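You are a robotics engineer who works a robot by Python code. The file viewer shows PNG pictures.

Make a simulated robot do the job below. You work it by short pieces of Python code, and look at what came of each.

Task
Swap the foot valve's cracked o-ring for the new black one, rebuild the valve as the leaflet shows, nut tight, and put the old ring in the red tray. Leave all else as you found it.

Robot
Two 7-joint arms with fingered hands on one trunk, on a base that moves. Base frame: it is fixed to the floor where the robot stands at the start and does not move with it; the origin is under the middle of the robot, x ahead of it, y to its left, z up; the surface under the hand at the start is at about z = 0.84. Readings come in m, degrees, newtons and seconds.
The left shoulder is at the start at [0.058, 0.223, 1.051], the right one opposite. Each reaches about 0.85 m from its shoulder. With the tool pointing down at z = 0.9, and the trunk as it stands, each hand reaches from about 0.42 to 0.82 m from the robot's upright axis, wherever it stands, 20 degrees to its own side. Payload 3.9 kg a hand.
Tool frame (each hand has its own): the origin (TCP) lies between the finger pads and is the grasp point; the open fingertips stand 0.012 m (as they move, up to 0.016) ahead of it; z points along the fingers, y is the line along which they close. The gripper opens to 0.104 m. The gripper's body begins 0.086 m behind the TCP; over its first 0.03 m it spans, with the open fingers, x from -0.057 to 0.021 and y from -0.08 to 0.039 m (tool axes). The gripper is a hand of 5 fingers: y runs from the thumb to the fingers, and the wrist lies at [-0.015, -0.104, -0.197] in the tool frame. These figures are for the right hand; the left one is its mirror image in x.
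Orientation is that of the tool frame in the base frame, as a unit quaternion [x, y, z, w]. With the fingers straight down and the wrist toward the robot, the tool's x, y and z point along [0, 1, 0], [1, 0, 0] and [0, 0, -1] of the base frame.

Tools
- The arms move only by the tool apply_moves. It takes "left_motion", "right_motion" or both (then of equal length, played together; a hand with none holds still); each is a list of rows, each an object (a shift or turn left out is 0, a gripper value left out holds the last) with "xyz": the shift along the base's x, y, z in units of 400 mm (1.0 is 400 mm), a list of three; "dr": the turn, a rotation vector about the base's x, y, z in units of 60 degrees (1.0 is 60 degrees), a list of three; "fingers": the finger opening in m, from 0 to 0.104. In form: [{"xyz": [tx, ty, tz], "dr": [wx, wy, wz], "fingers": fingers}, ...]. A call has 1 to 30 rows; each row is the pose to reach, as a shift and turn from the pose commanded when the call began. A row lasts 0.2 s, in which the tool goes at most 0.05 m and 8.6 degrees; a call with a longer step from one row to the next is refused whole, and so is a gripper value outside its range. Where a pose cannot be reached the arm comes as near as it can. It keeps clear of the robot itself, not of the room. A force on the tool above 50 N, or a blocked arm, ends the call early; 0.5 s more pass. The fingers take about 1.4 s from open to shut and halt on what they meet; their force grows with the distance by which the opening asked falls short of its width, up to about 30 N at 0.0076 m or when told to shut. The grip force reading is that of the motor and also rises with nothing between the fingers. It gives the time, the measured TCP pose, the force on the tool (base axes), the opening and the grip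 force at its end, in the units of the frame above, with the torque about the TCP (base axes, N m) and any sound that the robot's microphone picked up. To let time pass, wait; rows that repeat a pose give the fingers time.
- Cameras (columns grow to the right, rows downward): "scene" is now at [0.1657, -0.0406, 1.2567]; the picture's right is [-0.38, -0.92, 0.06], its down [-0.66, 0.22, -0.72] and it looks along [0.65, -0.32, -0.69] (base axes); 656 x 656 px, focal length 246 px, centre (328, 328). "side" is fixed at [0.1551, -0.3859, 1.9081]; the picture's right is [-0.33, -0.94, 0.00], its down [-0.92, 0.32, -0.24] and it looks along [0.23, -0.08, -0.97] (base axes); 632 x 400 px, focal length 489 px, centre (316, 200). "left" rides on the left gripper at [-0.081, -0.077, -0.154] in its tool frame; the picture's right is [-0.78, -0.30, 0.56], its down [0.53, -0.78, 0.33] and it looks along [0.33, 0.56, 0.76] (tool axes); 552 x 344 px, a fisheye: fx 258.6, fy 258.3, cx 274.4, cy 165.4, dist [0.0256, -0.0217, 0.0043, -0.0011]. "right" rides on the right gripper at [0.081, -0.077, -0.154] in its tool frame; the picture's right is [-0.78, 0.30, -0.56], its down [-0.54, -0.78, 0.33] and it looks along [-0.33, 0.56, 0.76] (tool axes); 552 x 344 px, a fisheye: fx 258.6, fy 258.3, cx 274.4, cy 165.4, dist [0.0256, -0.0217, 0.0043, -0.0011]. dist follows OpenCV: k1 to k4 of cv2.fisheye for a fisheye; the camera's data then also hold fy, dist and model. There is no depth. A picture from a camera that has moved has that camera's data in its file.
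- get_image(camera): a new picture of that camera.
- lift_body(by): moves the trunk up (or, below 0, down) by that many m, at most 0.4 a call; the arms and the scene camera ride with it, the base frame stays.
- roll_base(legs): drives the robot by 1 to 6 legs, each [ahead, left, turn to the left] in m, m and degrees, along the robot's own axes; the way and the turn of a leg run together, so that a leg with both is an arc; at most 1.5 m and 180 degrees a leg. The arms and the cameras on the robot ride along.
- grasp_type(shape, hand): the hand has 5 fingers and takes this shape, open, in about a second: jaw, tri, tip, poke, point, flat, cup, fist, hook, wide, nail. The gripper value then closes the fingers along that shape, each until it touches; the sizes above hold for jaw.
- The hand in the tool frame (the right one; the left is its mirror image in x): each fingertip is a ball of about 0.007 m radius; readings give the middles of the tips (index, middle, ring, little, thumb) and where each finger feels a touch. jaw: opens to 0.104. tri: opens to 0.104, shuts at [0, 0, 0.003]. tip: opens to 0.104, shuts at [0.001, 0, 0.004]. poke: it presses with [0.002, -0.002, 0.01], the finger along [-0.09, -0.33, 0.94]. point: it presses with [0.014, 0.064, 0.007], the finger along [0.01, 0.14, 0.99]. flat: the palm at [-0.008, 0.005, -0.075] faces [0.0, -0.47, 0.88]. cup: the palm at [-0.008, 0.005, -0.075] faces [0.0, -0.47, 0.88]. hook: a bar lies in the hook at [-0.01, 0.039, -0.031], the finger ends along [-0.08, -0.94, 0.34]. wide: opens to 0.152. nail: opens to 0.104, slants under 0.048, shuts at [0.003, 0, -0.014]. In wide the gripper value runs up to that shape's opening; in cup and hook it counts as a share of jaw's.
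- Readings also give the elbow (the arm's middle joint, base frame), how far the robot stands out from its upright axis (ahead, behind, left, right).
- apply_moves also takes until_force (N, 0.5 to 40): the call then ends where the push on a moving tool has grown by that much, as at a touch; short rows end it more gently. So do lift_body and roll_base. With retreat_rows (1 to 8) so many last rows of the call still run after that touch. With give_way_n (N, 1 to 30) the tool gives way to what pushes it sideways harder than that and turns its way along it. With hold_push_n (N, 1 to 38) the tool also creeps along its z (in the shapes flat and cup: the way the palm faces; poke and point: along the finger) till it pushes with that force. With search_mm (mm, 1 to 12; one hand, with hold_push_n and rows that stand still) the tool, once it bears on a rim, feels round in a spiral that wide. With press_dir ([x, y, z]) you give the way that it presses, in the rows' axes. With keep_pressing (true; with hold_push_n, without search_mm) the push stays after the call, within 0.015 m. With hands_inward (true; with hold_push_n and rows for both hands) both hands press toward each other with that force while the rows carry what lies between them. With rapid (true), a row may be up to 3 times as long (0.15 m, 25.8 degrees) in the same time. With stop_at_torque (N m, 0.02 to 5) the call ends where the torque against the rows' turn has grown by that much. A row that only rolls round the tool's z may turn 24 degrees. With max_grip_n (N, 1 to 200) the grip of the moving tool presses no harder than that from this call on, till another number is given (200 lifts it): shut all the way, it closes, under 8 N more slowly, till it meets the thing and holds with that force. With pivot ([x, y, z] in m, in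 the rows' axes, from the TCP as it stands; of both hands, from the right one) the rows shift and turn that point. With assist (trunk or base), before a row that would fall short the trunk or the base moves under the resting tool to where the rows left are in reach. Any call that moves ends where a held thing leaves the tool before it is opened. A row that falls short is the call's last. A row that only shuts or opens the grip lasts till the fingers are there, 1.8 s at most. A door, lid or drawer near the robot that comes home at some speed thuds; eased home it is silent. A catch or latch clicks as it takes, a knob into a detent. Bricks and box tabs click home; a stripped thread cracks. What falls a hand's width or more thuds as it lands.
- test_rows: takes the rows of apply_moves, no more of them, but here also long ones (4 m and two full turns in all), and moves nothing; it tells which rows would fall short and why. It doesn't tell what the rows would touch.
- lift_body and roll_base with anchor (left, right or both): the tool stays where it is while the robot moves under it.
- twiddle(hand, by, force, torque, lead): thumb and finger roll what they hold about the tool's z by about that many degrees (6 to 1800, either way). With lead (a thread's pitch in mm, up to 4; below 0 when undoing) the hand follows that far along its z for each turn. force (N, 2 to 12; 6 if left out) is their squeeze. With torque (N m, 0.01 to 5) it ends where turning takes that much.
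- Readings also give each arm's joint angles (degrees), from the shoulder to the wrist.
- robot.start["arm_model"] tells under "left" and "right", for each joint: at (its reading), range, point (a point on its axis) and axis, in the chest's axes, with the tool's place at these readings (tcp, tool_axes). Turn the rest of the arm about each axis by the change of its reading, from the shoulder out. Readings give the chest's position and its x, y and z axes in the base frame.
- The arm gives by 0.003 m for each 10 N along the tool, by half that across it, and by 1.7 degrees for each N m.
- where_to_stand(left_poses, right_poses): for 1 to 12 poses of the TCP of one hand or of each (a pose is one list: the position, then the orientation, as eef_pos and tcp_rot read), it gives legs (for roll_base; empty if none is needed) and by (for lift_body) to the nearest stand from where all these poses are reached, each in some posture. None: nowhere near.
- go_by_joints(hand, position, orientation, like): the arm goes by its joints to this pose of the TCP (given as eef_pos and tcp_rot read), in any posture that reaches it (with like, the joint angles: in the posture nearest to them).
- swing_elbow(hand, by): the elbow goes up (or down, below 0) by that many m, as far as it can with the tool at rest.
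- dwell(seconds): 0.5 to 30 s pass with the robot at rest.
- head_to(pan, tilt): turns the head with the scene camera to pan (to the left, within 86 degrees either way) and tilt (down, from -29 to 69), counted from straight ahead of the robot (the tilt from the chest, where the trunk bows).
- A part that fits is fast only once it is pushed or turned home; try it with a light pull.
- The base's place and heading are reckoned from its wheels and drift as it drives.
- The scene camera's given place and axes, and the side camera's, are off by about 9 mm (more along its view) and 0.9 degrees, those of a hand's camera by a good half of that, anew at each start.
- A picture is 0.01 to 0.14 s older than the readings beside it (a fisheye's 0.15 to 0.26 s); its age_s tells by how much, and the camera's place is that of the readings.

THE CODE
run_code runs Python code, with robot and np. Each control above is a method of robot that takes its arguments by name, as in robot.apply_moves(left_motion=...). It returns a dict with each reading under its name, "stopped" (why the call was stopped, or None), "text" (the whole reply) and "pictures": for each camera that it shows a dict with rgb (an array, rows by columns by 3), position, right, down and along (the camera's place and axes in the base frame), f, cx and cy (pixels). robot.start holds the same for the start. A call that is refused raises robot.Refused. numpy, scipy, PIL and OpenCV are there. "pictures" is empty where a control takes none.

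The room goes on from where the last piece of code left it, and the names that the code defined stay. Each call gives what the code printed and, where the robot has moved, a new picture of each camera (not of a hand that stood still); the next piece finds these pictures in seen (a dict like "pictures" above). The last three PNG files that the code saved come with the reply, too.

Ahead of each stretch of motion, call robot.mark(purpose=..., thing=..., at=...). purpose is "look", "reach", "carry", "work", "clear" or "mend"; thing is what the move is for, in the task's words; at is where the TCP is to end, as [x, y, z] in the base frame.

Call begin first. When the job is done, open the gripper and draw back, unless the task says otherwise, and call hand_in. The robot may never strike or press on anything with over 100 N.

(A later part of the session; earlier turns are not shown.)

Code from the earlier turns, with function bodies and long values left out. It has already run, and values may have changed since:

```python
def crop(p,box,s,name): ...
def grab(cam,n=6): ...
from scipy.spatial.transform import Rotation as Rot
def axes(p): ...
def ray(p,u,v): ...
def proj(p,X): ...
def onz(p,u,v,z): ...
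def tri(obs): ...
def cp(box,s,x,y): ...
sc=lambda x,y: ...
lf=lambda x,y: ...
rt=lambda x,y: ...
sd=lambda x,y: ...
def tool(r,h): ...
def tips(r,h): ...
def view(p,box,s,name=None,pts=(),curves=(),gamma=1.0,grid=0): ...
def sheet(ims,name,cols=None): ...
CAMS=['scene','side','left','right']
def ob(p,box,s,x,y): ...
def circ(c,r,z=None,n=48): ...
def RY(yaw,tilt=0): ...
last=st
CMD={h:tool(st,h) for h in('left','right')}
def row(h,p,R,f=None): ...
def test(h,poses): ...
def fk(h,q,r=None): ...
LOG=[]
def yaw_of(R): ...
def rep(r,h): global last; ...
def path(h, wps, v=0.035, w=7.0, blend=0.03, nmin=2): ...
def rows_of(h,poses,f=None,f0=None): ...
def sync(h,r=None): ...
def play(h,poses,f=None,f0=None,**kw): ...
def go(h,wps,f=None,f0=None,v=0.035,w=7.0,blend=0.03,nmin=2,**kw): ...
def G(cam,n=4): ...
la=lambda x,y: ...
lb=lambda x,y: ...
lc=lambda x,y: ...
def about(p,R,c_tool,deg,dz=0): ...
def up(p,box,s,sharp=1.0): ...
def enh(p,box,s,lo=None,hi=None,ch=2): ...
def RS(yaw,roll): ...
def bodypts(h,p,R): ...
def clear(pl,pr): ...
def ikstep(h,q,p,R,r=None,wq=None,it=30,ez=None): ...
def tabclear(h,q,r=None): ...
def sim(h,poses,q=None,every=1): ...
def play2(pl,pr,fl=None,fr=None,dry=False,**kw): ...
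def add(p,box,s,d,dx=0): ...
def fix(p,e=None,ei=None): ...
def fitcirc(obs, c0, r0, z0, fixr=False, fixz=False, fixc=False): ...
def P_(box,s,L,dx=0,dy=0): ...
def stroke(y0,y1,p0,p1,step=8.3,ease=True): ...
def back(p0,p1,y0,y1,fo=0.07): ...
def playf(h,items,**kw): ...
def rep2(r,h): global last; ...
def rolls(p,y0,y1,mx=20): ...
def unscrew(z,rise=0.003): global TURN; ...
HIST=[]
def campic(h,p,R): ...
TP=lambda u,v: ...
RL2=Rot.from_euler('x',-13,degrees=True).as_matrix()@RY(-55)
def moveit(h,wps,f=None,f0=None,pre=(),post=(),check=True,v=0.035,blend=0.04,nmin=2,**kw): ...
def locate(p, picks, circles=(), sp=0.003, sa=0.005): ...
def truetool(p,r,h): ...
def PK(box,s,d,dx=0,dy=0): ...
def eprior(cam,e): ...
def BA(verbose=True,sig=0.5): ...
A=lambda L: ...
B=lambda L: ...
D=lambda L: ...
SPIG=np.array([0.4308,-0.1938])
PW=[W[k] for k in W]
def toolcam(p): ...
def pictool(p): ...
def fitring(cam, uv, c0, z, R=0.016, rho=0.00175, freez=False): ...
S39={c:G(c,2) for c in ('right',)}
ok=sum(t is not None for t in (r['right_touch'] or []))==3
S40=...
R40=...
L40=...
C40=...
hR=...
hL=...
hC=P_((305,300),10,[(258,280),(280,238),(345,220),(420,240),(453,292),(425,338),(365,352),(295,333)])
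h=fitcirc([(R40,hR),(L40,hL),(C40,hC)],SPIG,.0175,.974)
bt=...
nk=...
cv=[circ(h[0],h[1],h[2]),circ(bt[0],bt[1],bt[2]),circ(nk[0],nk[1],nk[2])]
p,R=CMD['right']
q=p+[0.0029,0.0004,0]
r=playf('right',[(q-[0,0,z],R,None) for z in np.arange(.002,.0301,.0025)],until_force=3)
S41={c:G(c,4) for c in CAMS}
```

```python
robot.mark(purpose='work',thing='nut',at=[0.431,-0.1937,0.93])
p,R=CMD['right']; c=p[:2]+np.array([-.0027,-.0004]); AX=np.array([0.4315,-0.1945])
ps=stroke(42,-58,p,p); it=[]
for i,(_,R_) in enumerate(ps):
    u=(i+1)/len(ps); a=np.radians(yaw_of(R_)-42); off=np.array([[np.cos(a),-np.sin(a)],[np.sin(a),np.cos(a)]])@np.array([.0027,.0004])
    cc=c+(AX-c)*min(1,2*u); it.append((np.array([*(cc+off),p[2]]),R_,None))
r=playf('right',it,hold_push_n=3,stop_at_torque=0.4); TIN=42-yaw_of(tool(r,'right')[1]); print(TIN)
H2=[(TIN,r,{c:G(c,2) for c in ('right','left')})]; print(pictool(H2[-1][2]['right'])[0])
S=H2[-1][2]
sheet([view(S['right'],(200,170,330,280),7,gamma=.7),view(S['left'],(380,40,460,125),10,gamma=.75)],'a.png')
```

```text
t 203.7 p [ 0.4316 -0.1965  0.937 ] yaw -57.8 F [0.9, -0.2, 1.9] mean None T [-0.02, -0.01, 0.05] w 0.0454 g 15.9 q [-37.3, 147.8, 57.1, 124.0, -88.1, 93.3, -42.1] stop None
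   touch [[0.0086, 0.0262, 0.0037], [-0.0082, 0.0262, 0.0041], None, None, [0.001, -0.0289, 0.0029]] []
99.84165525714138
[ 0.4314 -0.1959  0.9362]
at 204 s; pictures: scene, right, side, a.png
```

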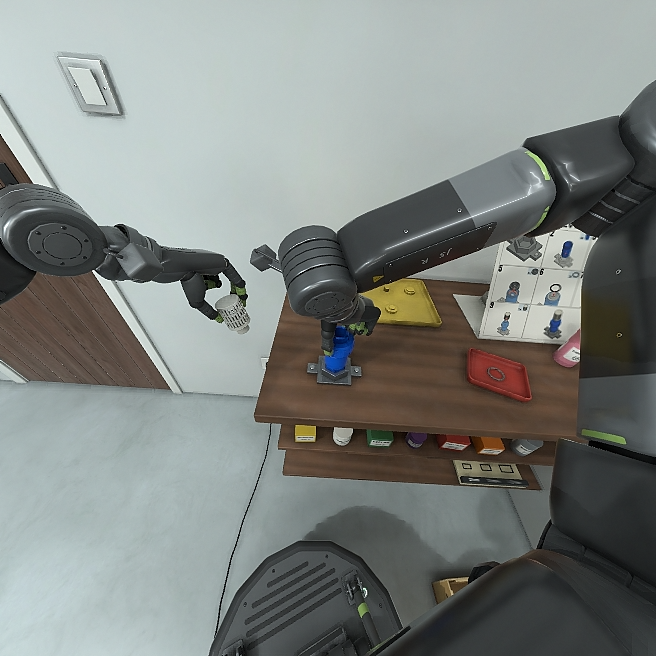

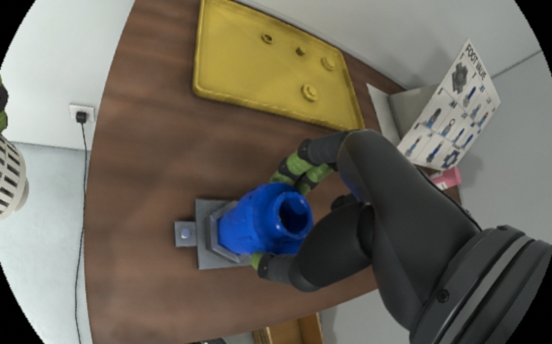

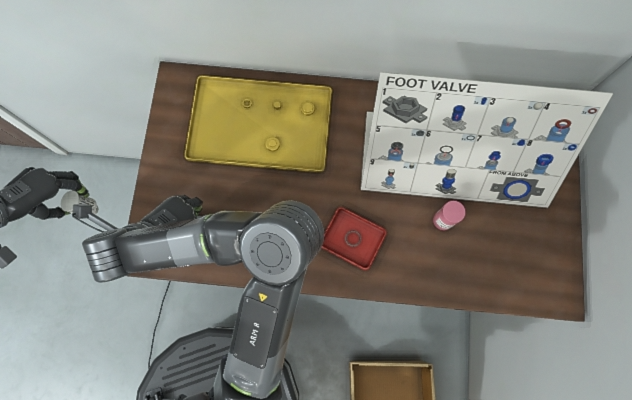

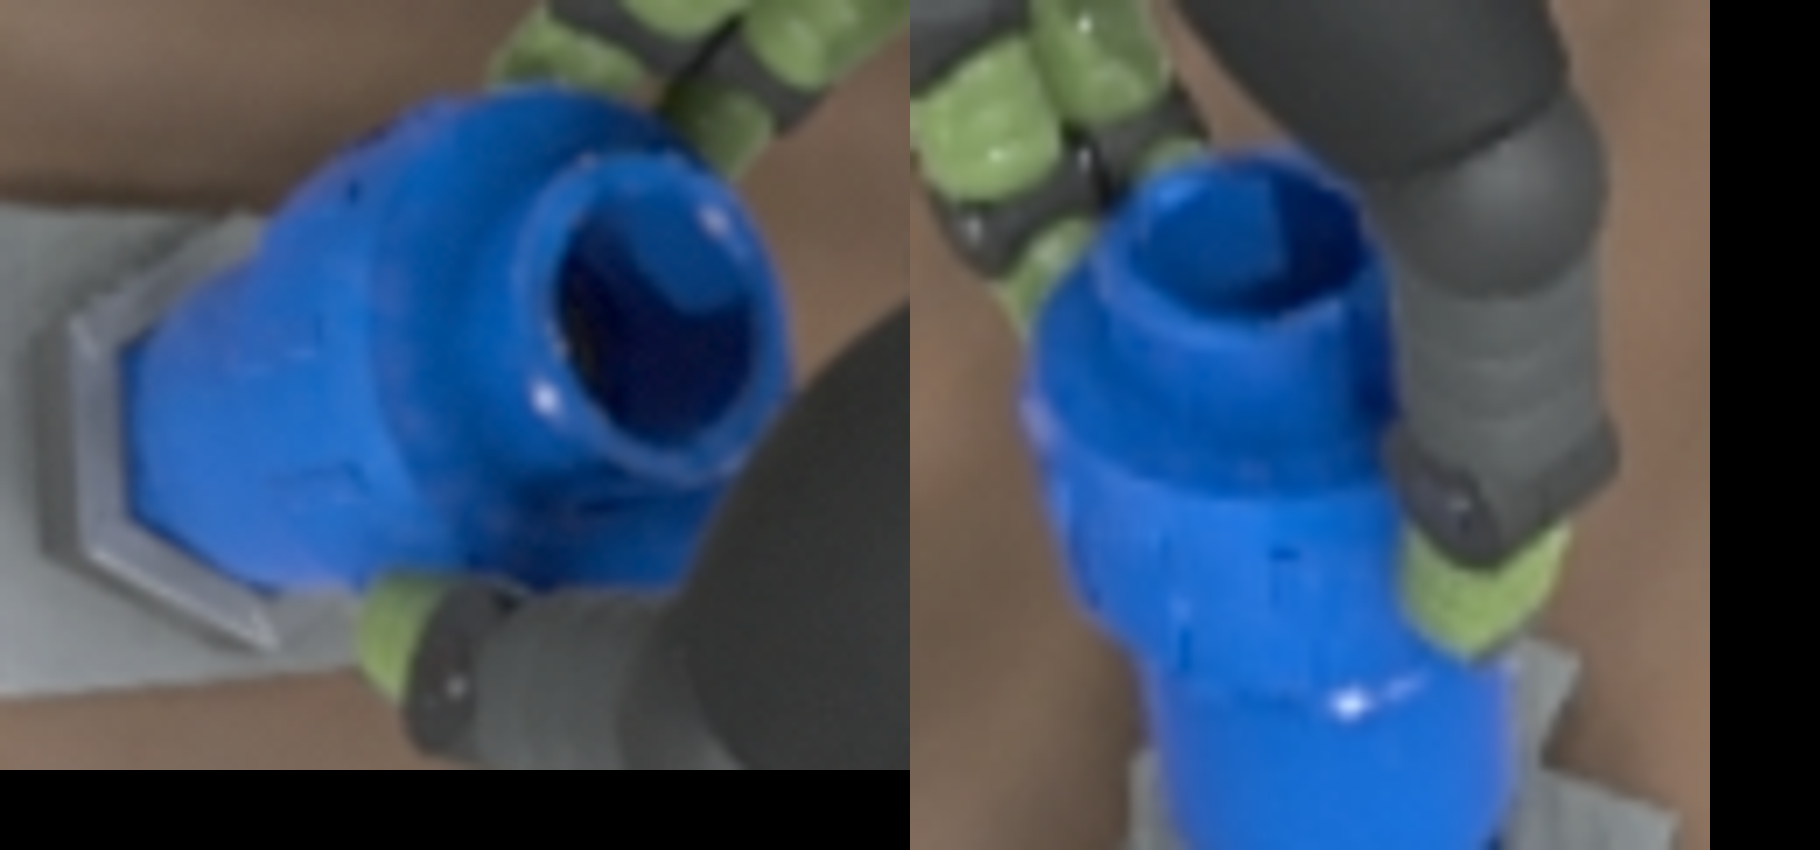

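```python
CMD['right']=(np.array([0.4315,-0.1969,0.9366]),RY(-58))
QA=np.array([0.4316,-0.1944]); QB=np.array([0.4316,-0.1942])
def screw(grip=14,tq=0.35,push=2.5,y0=42,y1=-58,step=8.3):
    global TIN
    p,R=CMD['right']; z=0.9375-0.0025*TIN/360+.0005
    pb=np.array([*QB,z]); pa=np.array([*QA,z])
    it=[(p,R,0.07),(pb,R,0.07)]+[(a,b,0.07) for a,b in rolls(pb,yaw_of(R),y0)]+[(pb,RY(y0),0.0)]
    r=robot.apply_moves(right_motion=[row('right',*x) for x in it],max_grip_n=grip); CMD['right']=(pb,RY(y0))
    if r['stopped']: rep2(r,'right'); sync('right'); return r
    z0=r['right_eef_pos'][2]
    r=robot.apply_moves(right_motion=[row('right',a,b,0.0) for a,b in stroke(y0,y1,pb,pa,step)],hold_push_n=push,stop_at_torque=tq); rep2(r,'right')
    y=yaw_of(tool(r,'right')[1]); TIN+=y0-y
    CMD['right']=(np.array([*QA,r['right_eef_pos'][2]-.0003]),RY(y if r['stopped'] else y1))
    H2.append((TIN,r,{c:G(c,2) for c in ('right','left')})); print('   turned %.0f z %.4f->%.4f'%(TIN,z0,r['right_eef_pos'][2])); return r
for k in range(3):
    r=screw()
    if r['stopped']: break
sheet([view(h[2]['left'],(385,45,455,135),6,gamma=.75) for h in H2[-4:]],'a.png')
```

```text
t 212.3 p [ 0.431  -0.1958  0.935 ] yaw -58.1 F [1.7, 0.8, 3.4] mean None T [0.01, -0.02, 0.05] w 0.0489 g 14.0 q [-38.6, 147.7, 58.9, 123.9, -88.4, 95.2, -41.6] stop None
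   touch [[0.0073, 0.0273, 0.0036], [-0.008, 0.0275, 0.0034], None, None, [0.0006, -0.0284, 0.0028]] []
   turned 200 z 0.9353->0.9350
t 220.0 p [ 0.4311 -0.194   0.9365] yaw -58.0 F [2.1, -0.9, 1.6] mean None T [-0.04, 0.01, 0.08] w 0.0488 g 13.8 q [-38.4, 147.8, 58.5, 123.8, -88.2, 94.6, -41.8] stop None
   touch [[0.0078, 0.0274, 0.0037], [-0.0067, 0.0276, 0.0042], None, None, [-0.0007, -0.028, 0.0025]] []
   turned 300 z 0.9386->0.9365
t 227.9 p [ 0.4317 -0.1939  0.9345] yaw -58.2 F [1.7, -1.0, 2.3] mean None T [-0.03, -0.02, 0.02] w 0.0479 g 13.9 q [-38.7, 147.8, 58.2, 123.7, -88.5, 94.4, -41.7] stop None
   touch [[0.0087, 0.026, 0.0032], [-0.0062, 0.0273, 0.004], None, None, [-0.0001, -0.0289, 0.0031]] []
   turned 400 z 0.9354->0.9345
at 228 s; pictures: scene, side, a.png
```

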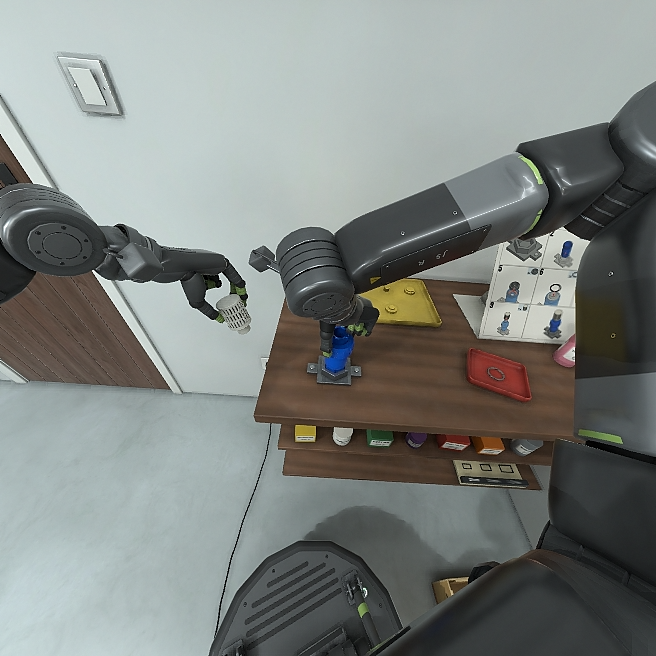

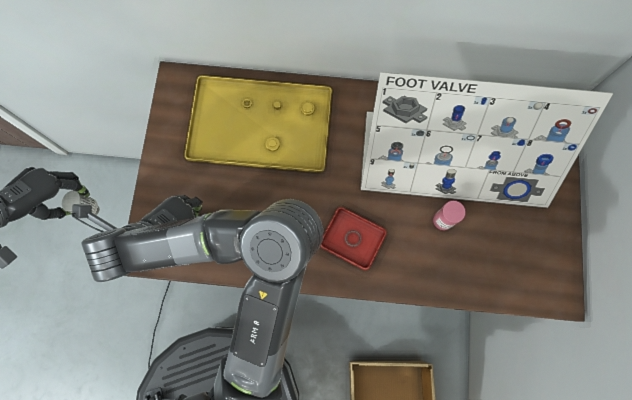

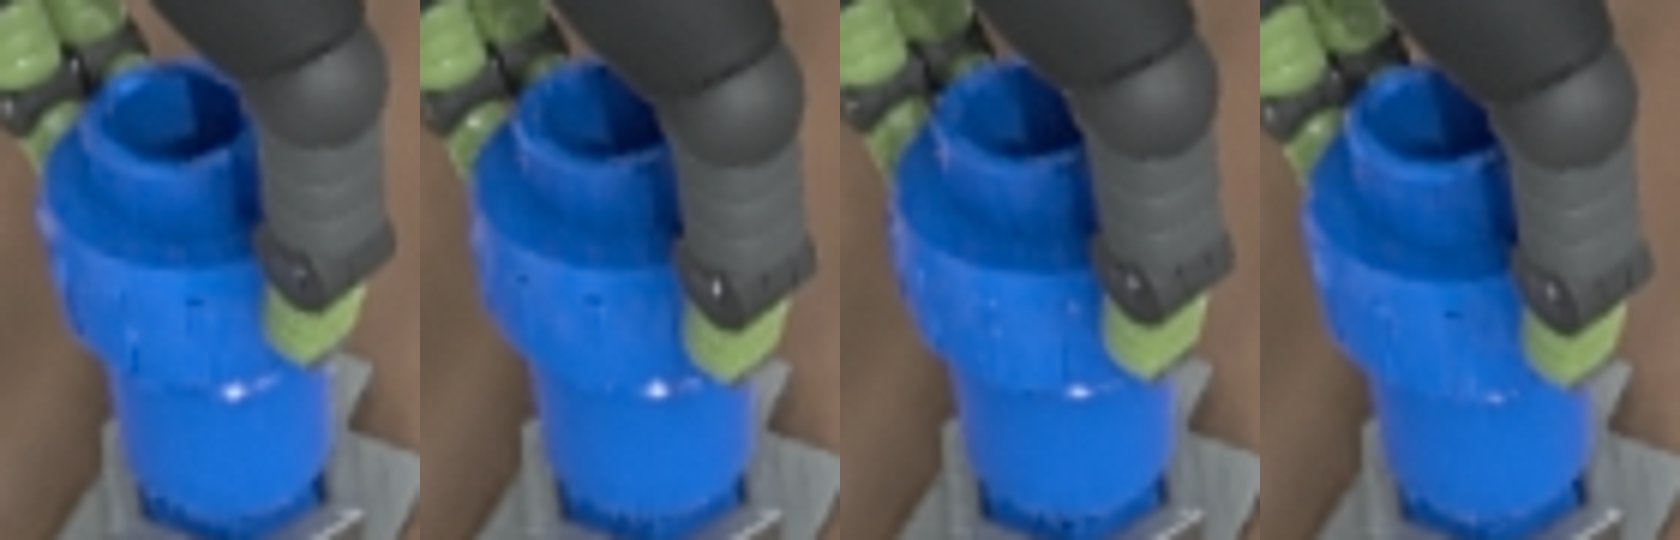

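```python
QA=np.array([0.4330,-0.1948])
for k in range(5):
    r=screw(y0=44,y1=-56)
    if r['stopped']: break
sheet([view(h[2]['left'],(385,45,455,135),6,gamma=.75) for h in H2[-4:]],'a.png')
```

```text
t 235.9 p [ 0.4323 -0.1936  0.9336] yaw -56.2 F [1.5, 1.2, 2.5] mean None T [0.05, -0.02, 0.06] w 0.0482 g 13.6 q [-36.8, 147.8, 57.1, 124.1, -88.3, 92.9, -43.7] stop None
   touch [[0.0071, 0.0266, 0.0035], [-0.0083, 0.0264, 0.0034], None, None, [0.0007, -0.0285, 0.0034]] []
   turned 500 z 0.9359->0.9336
t 243.7 p [ 0.432  -0.1943  0.933 ] yaw -56.1 F [0.1, -0.8, 3.0] mean None T [0.0, 0.0, 0.05] w 0.048 g 13.9 q [-37.6, 147.8, 57.5, 124.2, -89.1, 93.2, -43.2] stop None
   touch [[0.0083, 0.0265, 0.0043], [-0.0075, 0.0262, 0.0039], None, None, [-0.0007, -0.0289, 0.0028]] []
   turned 600 z 0.9340->0.9330
t 251.1 p [ 0.4331 -0.1936  0.9324] yaw -56.4 F [0.6, -1.1, 1.8] mean None T [0.0, 0.02, 0.07] w 0.0484 g 14.0 q [-38.1, 147.8, 57.4, 124.2, -89.2, 93.1, -43.0] stop None
   touch [[0.009, 0.027, 0.004], [-0.0083, 0.0271, 0.0042], None, None, [0.0001, -0.0291, 0.0036]] []
   turned 701 z 0.9326->0.9324
t 259.1 p [ 0.4328 -0.1935  0.9316] yaw -56.1 F [0.7, 0.1, 2.4] mean None T [-0.04, -0.05, 0.0] w 0.0488 g 14.0 q [-38.7, 147.8, 57.5, 124.1, -89.6, 93.1, -43.1] stop None
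   touch [[0.0068, 0.0267, 0.0045], [-0.0079, 0.0273, 0.0042], None, None, [0.0006, -0.028, 0.0029]] []
   turned 801 z 0.9324->0.9316
t 266.7 p [ 0.4328 -0.1944  0.9291] yaw -56.1 F [-0.3, -1.6, 3.4] mean None T [-0.01, -0.06, 0.04] w 0.0486 g 13.9 q [-38.9, 147.7, 57.6, 124.0, -89.7, 93.2, -43.1] stop None
   touch [[0.0081, 0.0265, 0.0031], [-0.0073, 0.0271, 0.0038], None, None, [-0.0005, -0.0286, 0.0032]] []
   turned 901 z 0.9308->0.9291
at 267 s; pictures: scene, right, side, a.png
```

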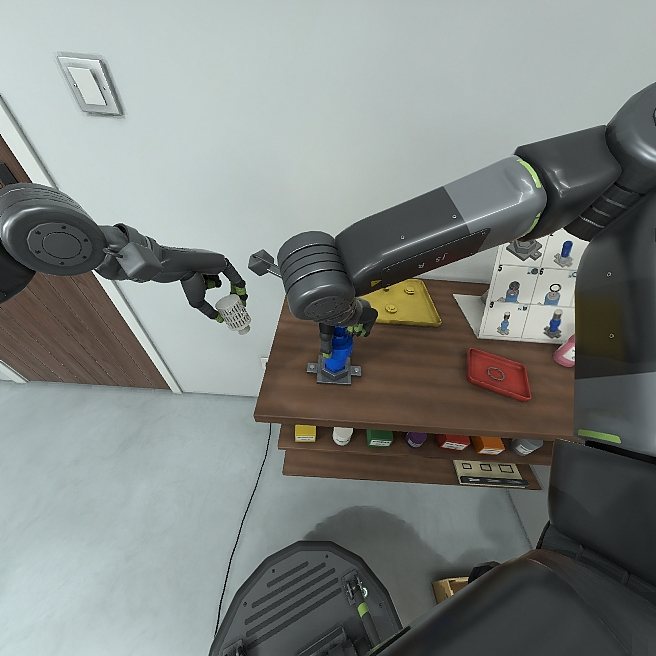

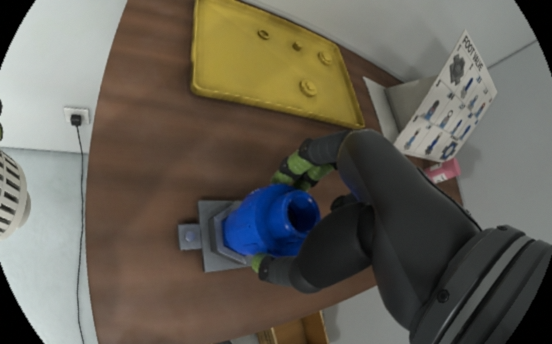

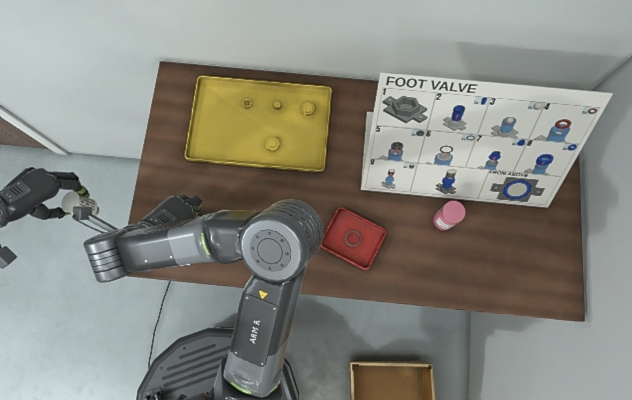

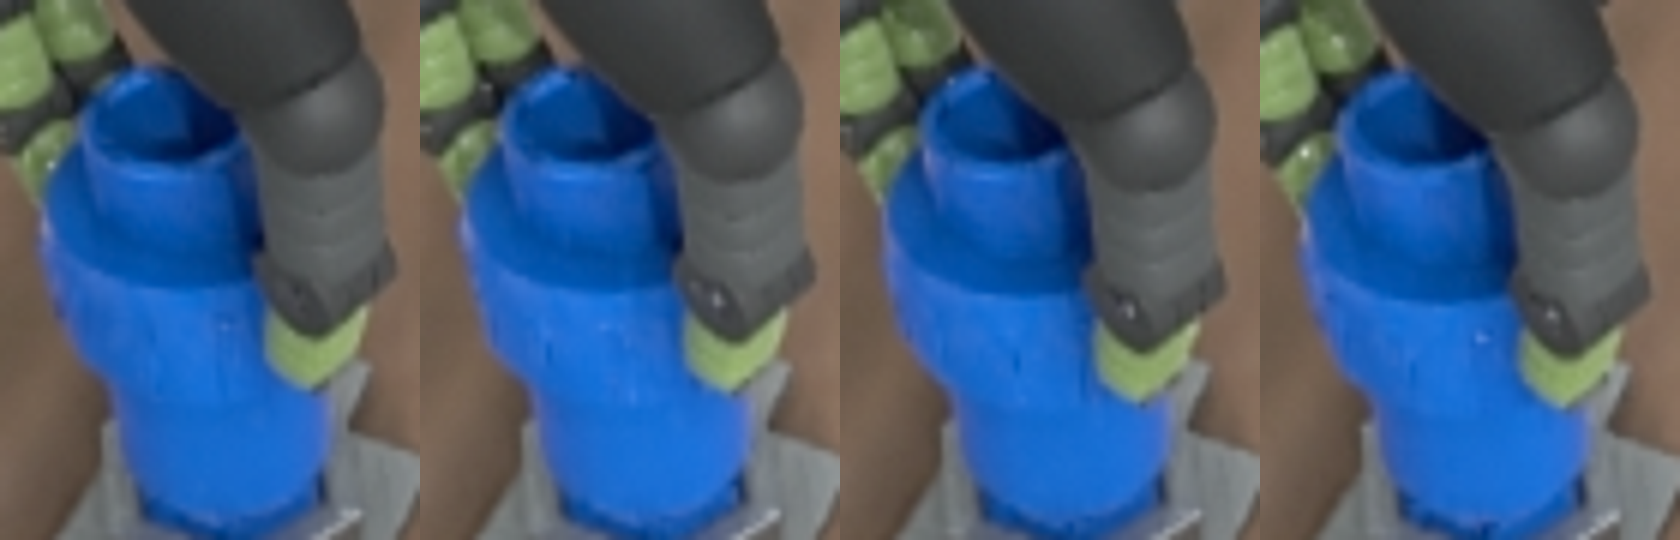

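```python
r=screw(grip=25,tq=0.3,y0=44,y1=-56)
if not r['stopped'] and r['right_wrist_torque'][2]<0.15:
    r=screw(grip=30,tq=0.3,y0=44,y1=-56,step=5)
sheet([view(h[2]['left'],(385,45,455,135),6,gamma=.75) for h in H2[-3:]],'a.png')
```

```text
t 274.1 p [ 0.4334 -0.1945  0.9306] yaw -56.0 F [-2.6, -0.4, 1.4] mean None T [0.01, 0.05, 0.03] w 0.0446 g 24.8 q [-39.9, 147.8, 58.0, 124.0, -90.4, 93.7, -42.7] stop None
   touch [[0.0083, 0.0256, 0.0043], [-0.0077, 0.0269, 0.0048], None, None, [-0.0003, -0.0288, 0.0027]] []
   turned 1001 z 0.9311->0.9306
t 283.6 p [ 0.4336 -0.1937  0.9312] yaw -30.8 F [-0.1, -0.4, 1.5] mean None T [-0.02, 0.01, 0.21] w 0.042 g 30.2 q [-35.4, 139.5, 55.5, 131.5, -100.6, 81.9, -63.9] stop stopped in row 17 (right hand): the torque grew by the amount asked; the commanded pose is now the measured one
   touch [[0.0079, 0.0261, 0.0029], [-0.0088, 0.0269, 0.0042], None, None, [0.0002, -0.0289, 0.0027]] []
   turned 1076 z 0.9313->0.9312
at 284 s; pictures: scene, right, side, a.png
```

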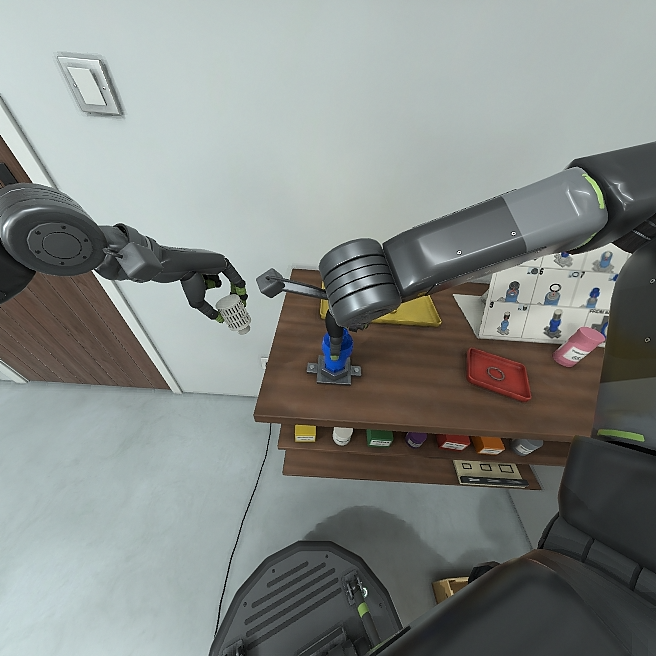

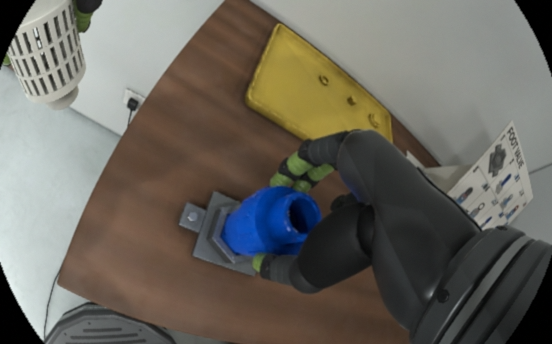

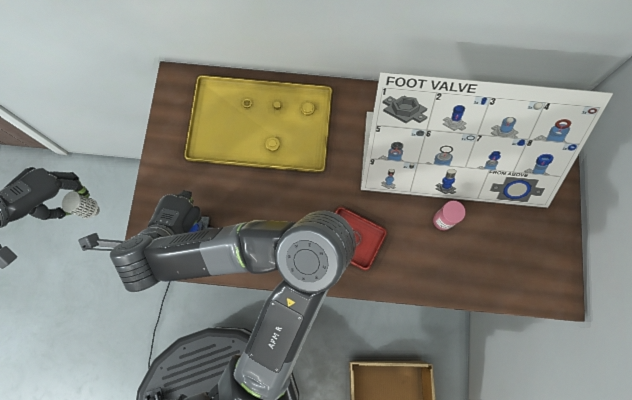

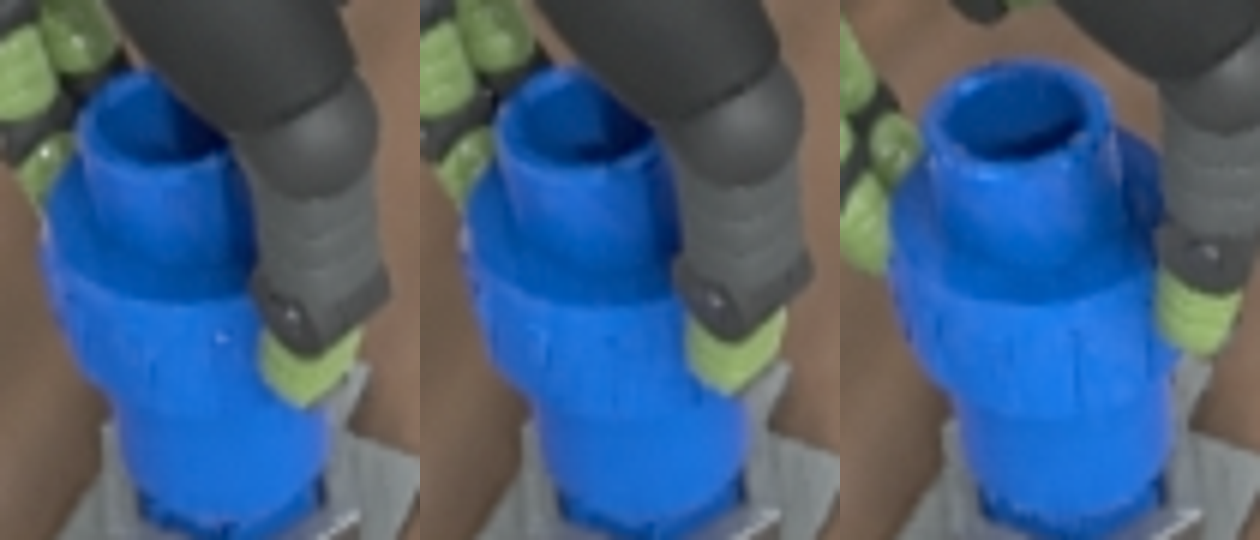

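```python
robot.mark(purpose='work',thing='nut',at=[0.433,-0.1948,0.931])
p0,R0=tool(last,'right'); y0=yaw_of(R0); print(p0,y0,CMD['right'][0])
pa=CMD['right'][0].copy()
rows=[(pa,RY(y0-2.0*i),0.0) for i in range(1,12)]
print(test('right',[(a,b) for a,b,_ in rows]).split('\n')[0])
r=robot.apply_moves(right_motion=[row('right',*x) for x in rows],stop_at_torque=0.35); rep2(r,'right')
y=yaw_of(tool(r,'right')[1]); TIN+=y0-y; print(TIN)
if r['stopped']: sync('right')
else: CMD['right']=(rows[-1][0],rows[-1][1])
print(r['text'])
```

```text
[ 0.4336 -0.1937  0.9312] -30.766229677187514 [ 0.433  -0.1948  0.9309]
right hand would fall short: row 10, 11 (row 10: joint 2, 6 at its end (1 is at the shoulder); short by 0.003 m and 2.0 degrees; another posture of the arm reaches the last pose; with assist the robot looks for a place from which the rows are in reach)
Traceback (most recent call last):
  File "code86", line 7, in <module>
    r=robot.apply_moves(right_motion=[row('right',*x) for x in rows],stop_at_torque=0.35); rep2(r,'right')
Refused: row 1 steps farther than a row can; nothing moved
at 284 s; pictures: scene, side
```

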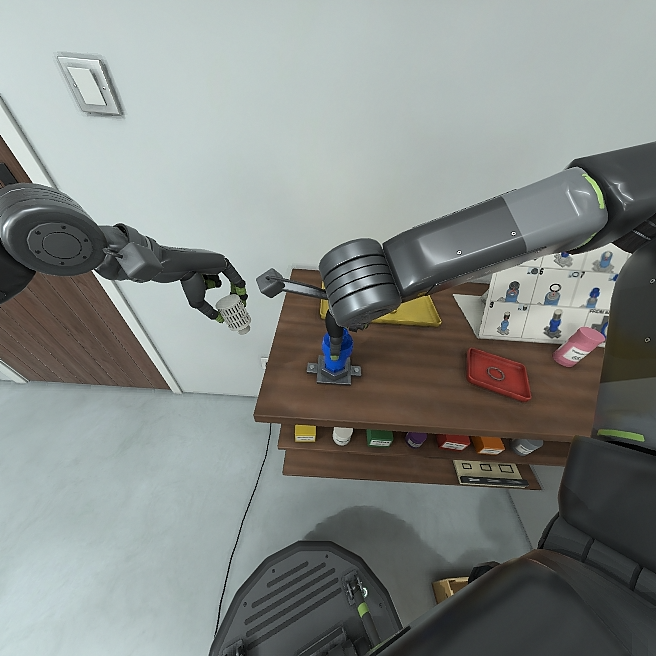

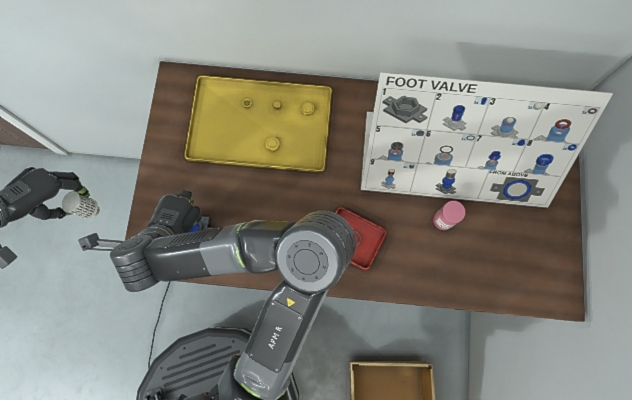

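```python
R0=np.array([[0.,1,0],[1,0,0],[0,0,-1]])
print(RY(-30.77), RL2, Rot.from_euler('x',-13,degrees=True).as_matrix()@RY(-55))
_y0=yaw_of(CMD['right'][1]); _pa=CMD['right'][0].copy()
_rows=[(_pa,RY(_y0-2.0*i),0.0) for i in range(1,12)]
_t=test('right',[(a,b) for a,b,_ in _rows]).split('\n')[0]; print(_t)
assert _t.startswith('every row')
robot.mark(purpose='work',thing='nut',at=[0.433,-0.1948,0.931])
r=robot.apply_moves(right_motion=[row('right',*x) for x in _rows],stop_at_torque=0.35); rep2(r,'right')
_y=yaw_of(tool(r,'right')[1]); TIN+=_y0-_y; print(TIN)
if r['stopped']: sync('right')
else: CMD['right']=(_rows[-1][0],_rows[-1][1])
print(r['text'])
```

```text
[[ 0.5116  0.8592  0.    ]
 [ 0.8592 -0.5116  0.    ]
 [ 0.      0.     -1.    ]] [[ 0.8192  0.5736  0.    ]
 [ 0.5589 -0.7982 -0.225 ]
 [-0.129   0.1843 -0.9744]] [[ 0.8192  0.5736  0.    ]
 [ 0.5589 -0.7982 -0.225 ]
 [-0.129   0.1843 -0.9744]]
every row is in reach
t 288.4 p [ 0.4335 -0.1954  0.931 ] yaw -49.4 F [-0.7, -2.1, 0.7] mean None T [-0.03, 0.04, 0.49] w 0.0414 g 30.2 q [-39.0, 145.1, 58.6, 126.3, -93.4, 91.6, -48.5] stop stopped in row 11 (right hand): the torque grew by the amount asked; the commanded pose is now the measured one
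   touch [[0.0067, 0.0251, 0.0039], [-0.0071, 0.0267, 0.0045], None, None, [0.0002, -0.0296, 0.0033]] []
1094.2449458744136
time: 288.4
left_eef_pos: [0.528, -0.019, 0.9817]
left_tcp_rot: [0.946, 0.302, -0.036, 0.11]
left_ft_force: [-0.5, 0.0, 0.0]
left_wrist_torque: [-0.01, -0.01, -0.01]
left_grip_width: 0.022
left_grip_force: 11.2
left_shape: tri
left_fingertips: [[-0.0096, 0.0214, 0.0044], [0.0084, 0.0142, 0.0026], [0.0244, -0.0039, -0.0662], [0.0369, -0.0046, -0.0709], [0.0003, -0.021, 0.0037]]
left_touch: [[-0.0101, 0.0204, 0.0048], [0.0053, 0.0117, 0.0061], -, -, [-0.0007, -0.0199, 0.0032]]
left_joint angles: [102.3, 31.6, -76.9, 97.3, 90.7, -56.0, 15.3]
left_elbow: [0.3431, 0.3762, 1.0763]
right_eef_pos: [0.4335, -0.1954, 0.931]
right_tcp_rot: [0.938, 0.347, 0.0, -0.001]
right_ft_force: [-0.7, -2.1, 0.7]
right_wrist_torque: [-0.03, 0.04, 0.49]
right_grip_width: 0.0414
right_grip_force: 30.2
right_shape: tri
right_fingertips: [[0.0085, 0.0292, 0.0047], [-0.0087, 0.0306, 0.0041], [-0.0247, -0.0046, -0.0644], [-0.0372, -0.0061, -0.0713], [0.0007, -0.0332, 0.0032]]
right_touch: [[0.0067, 0.0251, 0.0039], [-0.0071, 0.0267, 0.0045], -, -, [0.0002, -0.0296, 0.0033]]
right_joint angles: [-39.0, 145.1, 58.6, 126.3, -93.4, 91.6, -48.5]
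right_elbow: [0.2688, -0.3966, 1.2352]
right joints allow a turn about the tool's z of: [20.0, -90.0]
trunk travel left (down, up): [-0.18, 0.211]
robot x, y, heading: [0.0007, 0.001, 0.1]
stands out: [0.593, 0.422, 0.448, 0.472]
chest position: [0.018, -0.001, 1.0616]
chest axes: [[0.987, 0.0, -0.1609], [0.0, 1.0, 0.0006], [0.1609, -0.0006, 0.987]]
head pan, tilt: [-22.9, 34.9]
stops so far: 1
stopped in row 11 (right hand): the torque grew by the amount asked; the commanded pose is now the measured one
at 288 s; pictures: scene, right, side
```

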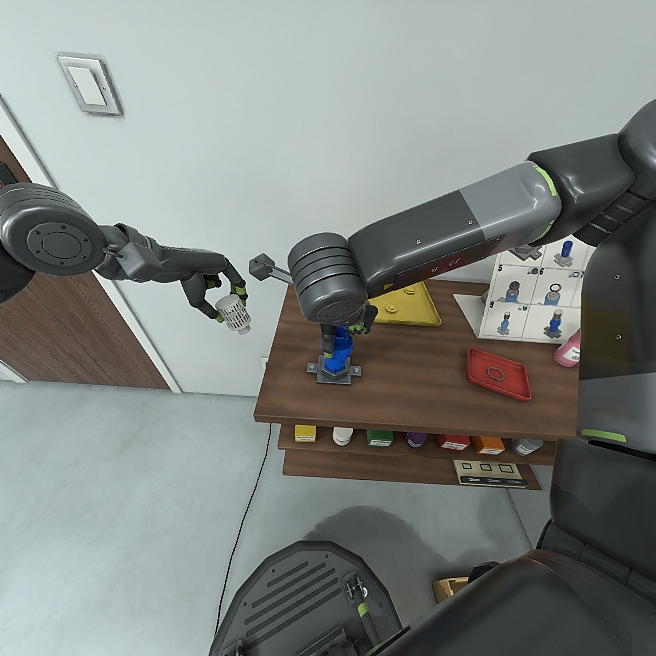

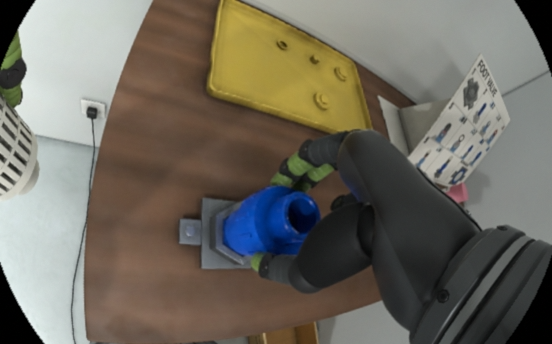

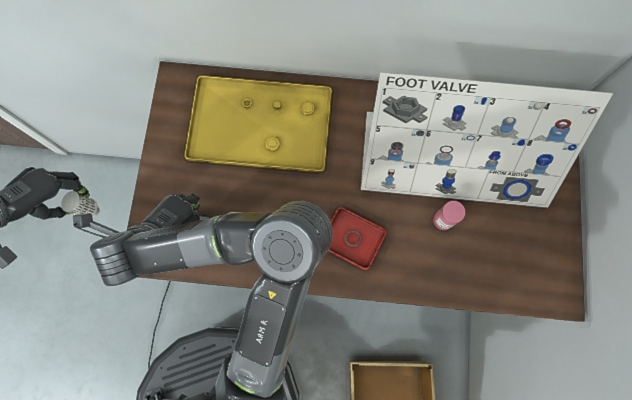

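```python
T1={c:G(c,4) for c in ('right','left','scene')}
for t,rr,pp in H2[-4:]:
    print(t,rr['right_eef_pos'],rr['right_wrist_torque'],rr['right_grip_width'],rr['right_grip_force'],rr['stopped'])
for l in LOG:
    if 'right_wrist_torque' in l and abs(l['right_wrist_torque'][2])>0.05: print(l['time'],l['right_eef_pos'],'%.1f'%yaw_of(tool(l,'right')[1]),l['right_wrist_torque'],l['right_grip_force'],l['stopped'])
```

```text
800.7531808643403 [0.4328, -0.1935, 0.9316] [-0.04, -0.05, 0.0] 0.0488 14.0 None
900.8170763491767 [0.4328, -0.1944, 0.9291] [-0.01, -0.06, 0.04] 0.0486 13.9 None
1000.8474831259504 [0.4334, -0.1945, 0.9306] [0.01, 0.05, 0.03] 0.0446 24.8 None
1075.6137128031378 [0.4336, -0.1937, 0.9312] [-0.02, 0.01, 0.21] 0.042 30.2 stopped in row 17 (right hand): the torque grew by the amount asked; the commanded pose is now the measured one
38.0 [0.4316, -0.1952, 0.9286] -47.2 [0.07, 0.08, -0.17] 29.8 None
55.6 [0.43, -0.1932, 0.9324] 42.0 [-0.12, 0.11, -0.07] 14.3 None
220.0 [0.4311, -0.194, 0.9365] -58.0 [-0.04, 0.01, 0.08] 13.8 None
235.9 [0.4323, -0.1936, 0.9336] -56.2 [0.05, -0.02, 0.06] 13.6 None
251.1 [0.4331, -0.1936, 0.9324] -56.4 [0.0, 0.02, 0.07] 14.0 None
283.6 [0.4336, -0.1937, 0.9312] -30.8 [-0.02, 0.01, 0.21] 30.2 stopped in row 17 (right hand): the torque grew by the amount asked; the commanded pose is now the measured one
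288.4 [0.4335, -0.1954, 0.931] -49.4 [-0.03, 0.04, 0.49] 30.2 stopped in row 11 (right hand): the torque grew by the amount asked; the commanded pose is now the measured one
at 288 s; pictures: none, as the robot has not moved
```

```python
A=H2[-1][2]
def boxat(p,X,h): 
    u=proj(fix(p),X); return (int(u[0]-h),int(u[1]-h),int(u[0]+h),int(u[1]+h))
Xn=np.array([0.4309,-0.1936,0.925])
ims=[view(p,boxat(p,Xn,60),5,gamma=0.6) for p in (A['right'],T1['right'])]+[view(p,boxat(p,Xn,40),7.5,gamma=0.6) for p in (A['left'],T1['left'])]
sheet(ims,'a.png',2)
view(T1['left'],(0,0,552,344),2,'b.png')
```

```text
at 288 s; pictures: a.png, b.png
```

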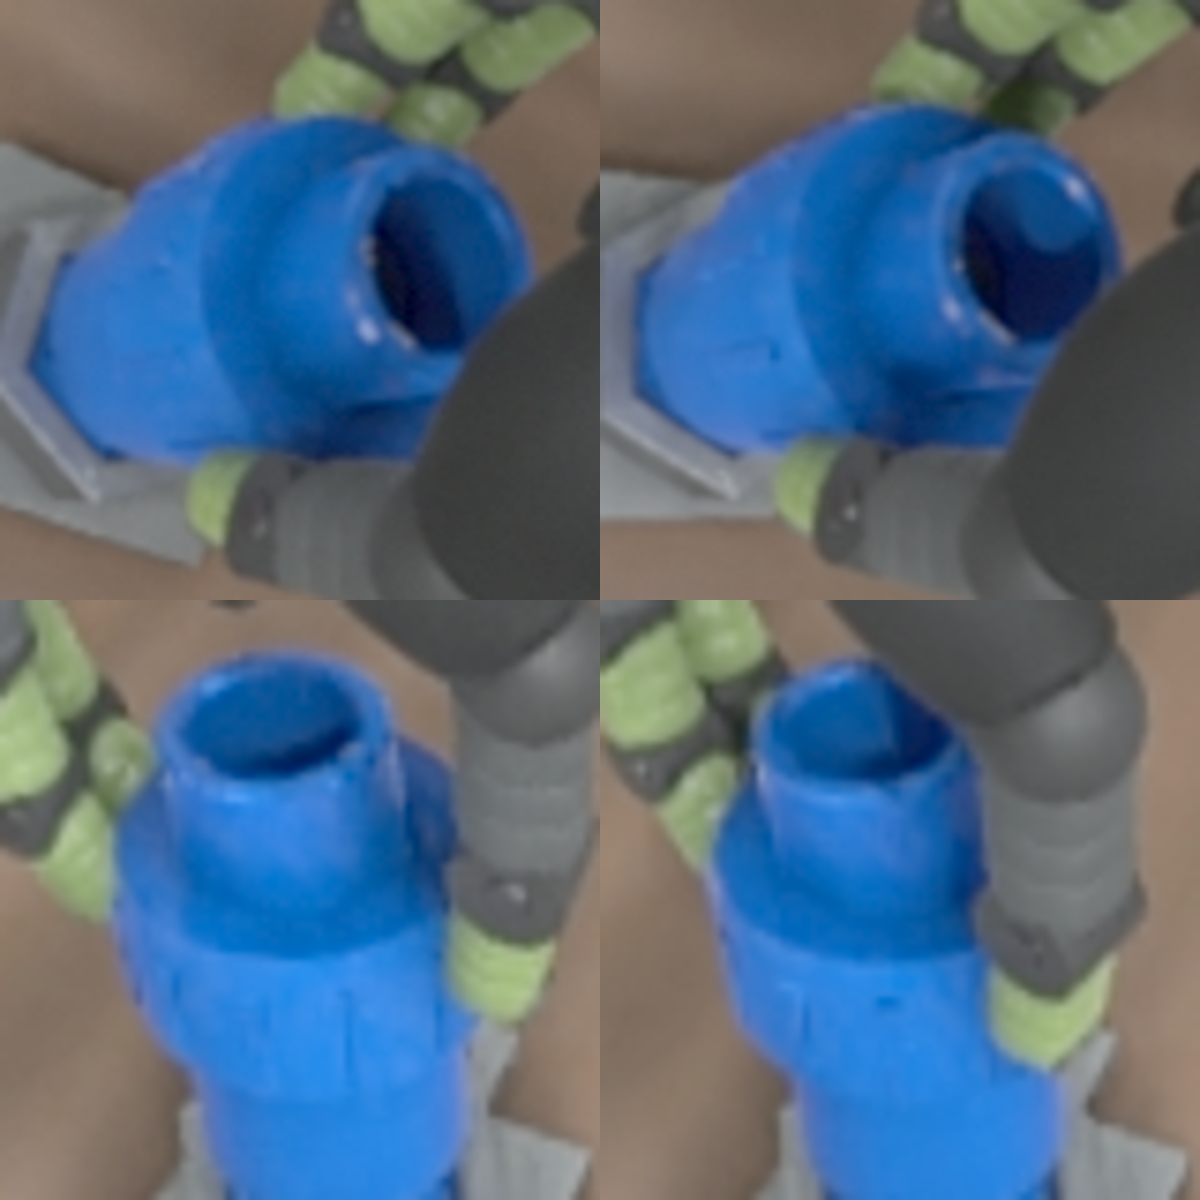

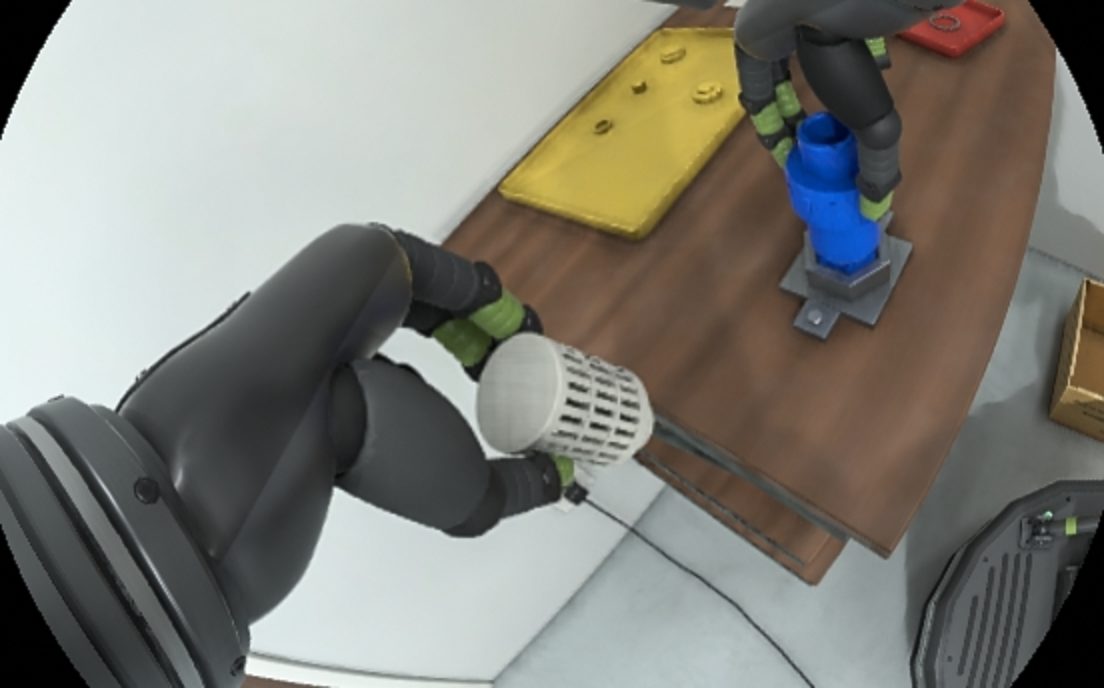

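```python
import linecache
ks=[k for k in linecache.cache if k.startswith('code')]
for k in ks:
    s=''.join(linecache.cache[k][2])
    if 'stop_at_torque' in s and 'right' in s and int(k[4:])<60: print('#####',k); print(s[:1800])
for l in LOG:
    if 30<l['time']<60: print(l['time'],l['right_eef_pos'],'%.1f'%yaw_of(tool(l,'right')[1]),l['right_wrist_torque'],l['right_grip_force'],l['right_grip_width'],l['stopped'])
```

```text
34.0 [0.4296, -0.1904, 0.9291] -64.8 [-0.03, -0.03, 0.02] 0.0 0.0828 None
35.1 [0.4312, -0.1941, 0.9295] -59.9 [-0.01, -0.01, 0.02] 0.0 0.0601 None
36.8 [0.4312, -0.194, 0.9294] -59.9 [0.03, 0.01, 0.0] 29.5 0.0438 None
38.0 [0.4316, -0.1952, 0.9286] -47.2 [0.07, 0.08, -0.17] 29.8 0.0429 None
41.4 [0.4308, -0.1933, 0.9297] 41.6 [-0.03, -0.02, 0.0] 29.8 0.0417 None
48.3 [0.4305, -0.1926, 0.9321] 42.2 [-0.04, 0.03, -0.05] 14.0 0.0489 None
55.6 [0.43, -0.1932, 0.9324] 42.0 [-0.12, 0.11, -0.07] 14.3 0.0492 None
at 288 s; pictures: none, as the robot has not moved
```

```python
print(ks[:100])
for nm in ('S0','S2','S5','S6','S7','S8','S9','S10'):
    S=globals()[nm]; print(nm,{k:(np.round(v['position'],3)) for k,v in S.items()} if isinstance(S,dict) and 'rgb' not in S else type(S))
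```

```text
['code0', 'code1', 'code2', 'code3', 'code4', 'code5', 'code6', 'code7', 'code8', 'code9', 'code10', 'code11', 'code12', 'code13', 'code14', 'code15', 'code16', 'code17', 'code18', 'code19', 'code20', 'code21', 'code22', 'code23', 'code24', 'code25', 'code26', 'code27', 'code28', 'code29', 'code30', 'code31', 'code32', 'code33', 'code34', 'code35', 'code36', 'code37', 'code38', 'code39', 'code40', 'code41', 'code42', 'code43', 'code44', 'code45', 'code46', 'code47', 'code48', 'code49', 'code50', 'code51', 'code52', 'code53', 'code54', 'code55', 'code56', 'code57', 'code58', 'code59', 'code60', 'code61', 'code62', 'code63', 'code64', 'code65', 'code66', 'code67', 'code68', 'code69', 'code70', 'code71', 'code72', 'code73', 'code74', 'code75', 'code76', 'code77', 'code78', 'code79', 'code80', 'code81', 'code82', 'code83', 'code84', 'code85', 'code86', 'code87', 'code88', 'code89', 'code90', 'code91']
S0 {'scene': array([ 0.166, -0.041,  1.257]), 'side': array([ 0.155, -0.386,  1.908]), 'left': array([ 0.415, -0.098,  1.192]), 'right': array([ 0.229, -0.273,  1.291])}
S2 {'scene': array([ 0.167, -0.041,  1.254]), 'side': array([ 0.155, -0.386,  1.908]), 'left': array([ 0.325, -0.165,  1.142]), 'right': array([ 0.23 , -0.275,  1.292])}
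S5 {'scene': array([ 0.164, -0.042,  1.259]), 'side': array([ 0.155, -0.386,  1.908]), 'left': array([ 0.355, -0.268,  1.143]), 'right': array([ 0.228, -0.274,  1.293])}
S6 {'scene': array([ 0.167, -0.042,  1.255]), 'side': array([ 0.155, -0.386,  1.908]), 'left': array([ 0.355, -0.271,  1.143]), 'right': array([ 0.348, -0.291,  1.065])}
S7 {'scene': array([ 0.167, -0.042,  1.255]), 'side': array([ 0.155, -0.386,  1.908]), 'left': array([ 0.354, -0.271,  1.157]), 'right': array([ 0.348, -0.291,  1.065])}
S8 {'scene': array([ 0.167, -0.042,  1.255]), 'side': array([ 0.155, -0.386,  1.908]), 'left': array([ 0.355, -0.271,  1.18 ]), 'right': array([ 0.348, -0.291,  1.065])}
S9 {'scene': array([ 0.169, -0.039,  1.253]), 'side': array([ 0.155, -0.386,  1.908]), 'left': array([0.42 , 0.027, 1.121]), 'right': array([ 0.473, -0.086,  1.083])}
S10 {'right': array([ 0.465, -0.084,  1.082]), 'left': array([0.42 , 0.027, 1.121]), 'scene': array([ 0.168, -0.039,  1.256])}
at 288 s; pictures: none, as the robot has not moved
```

```python
_y0=yaw_of(CMD['right'][1]); _pa=np.array([0.4331,-0.1949,0.931])
_rows=[(_pa,RY(_y0-2.0*i),0.0) for i in range(1,9)]
_t=test('right',[(a,b) for a,b,_ in _rows]).split('\n')[0]; print(_t)
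print(sim('right',[(a,b) for a,b,_ in _rows],every=0),[round(clear(CMD['left'],(a,b)),3) for a,b,_ in _rows])
```

```text
every row is in reach
(array([-45.1162, 147.    ,  63.9388, 120.6422, -88.1173, 101.6906, -36.2395]), np.float64(0.28827800677345883)) [np.float64(0.066), np.float64(0.064), np.float64(0.062), np.float64(0.061), np.float64(0.06), np.float64(0.059), np.float64(0.058), np.float64(0.058)]
at 288 s; pictures: scene, side
```

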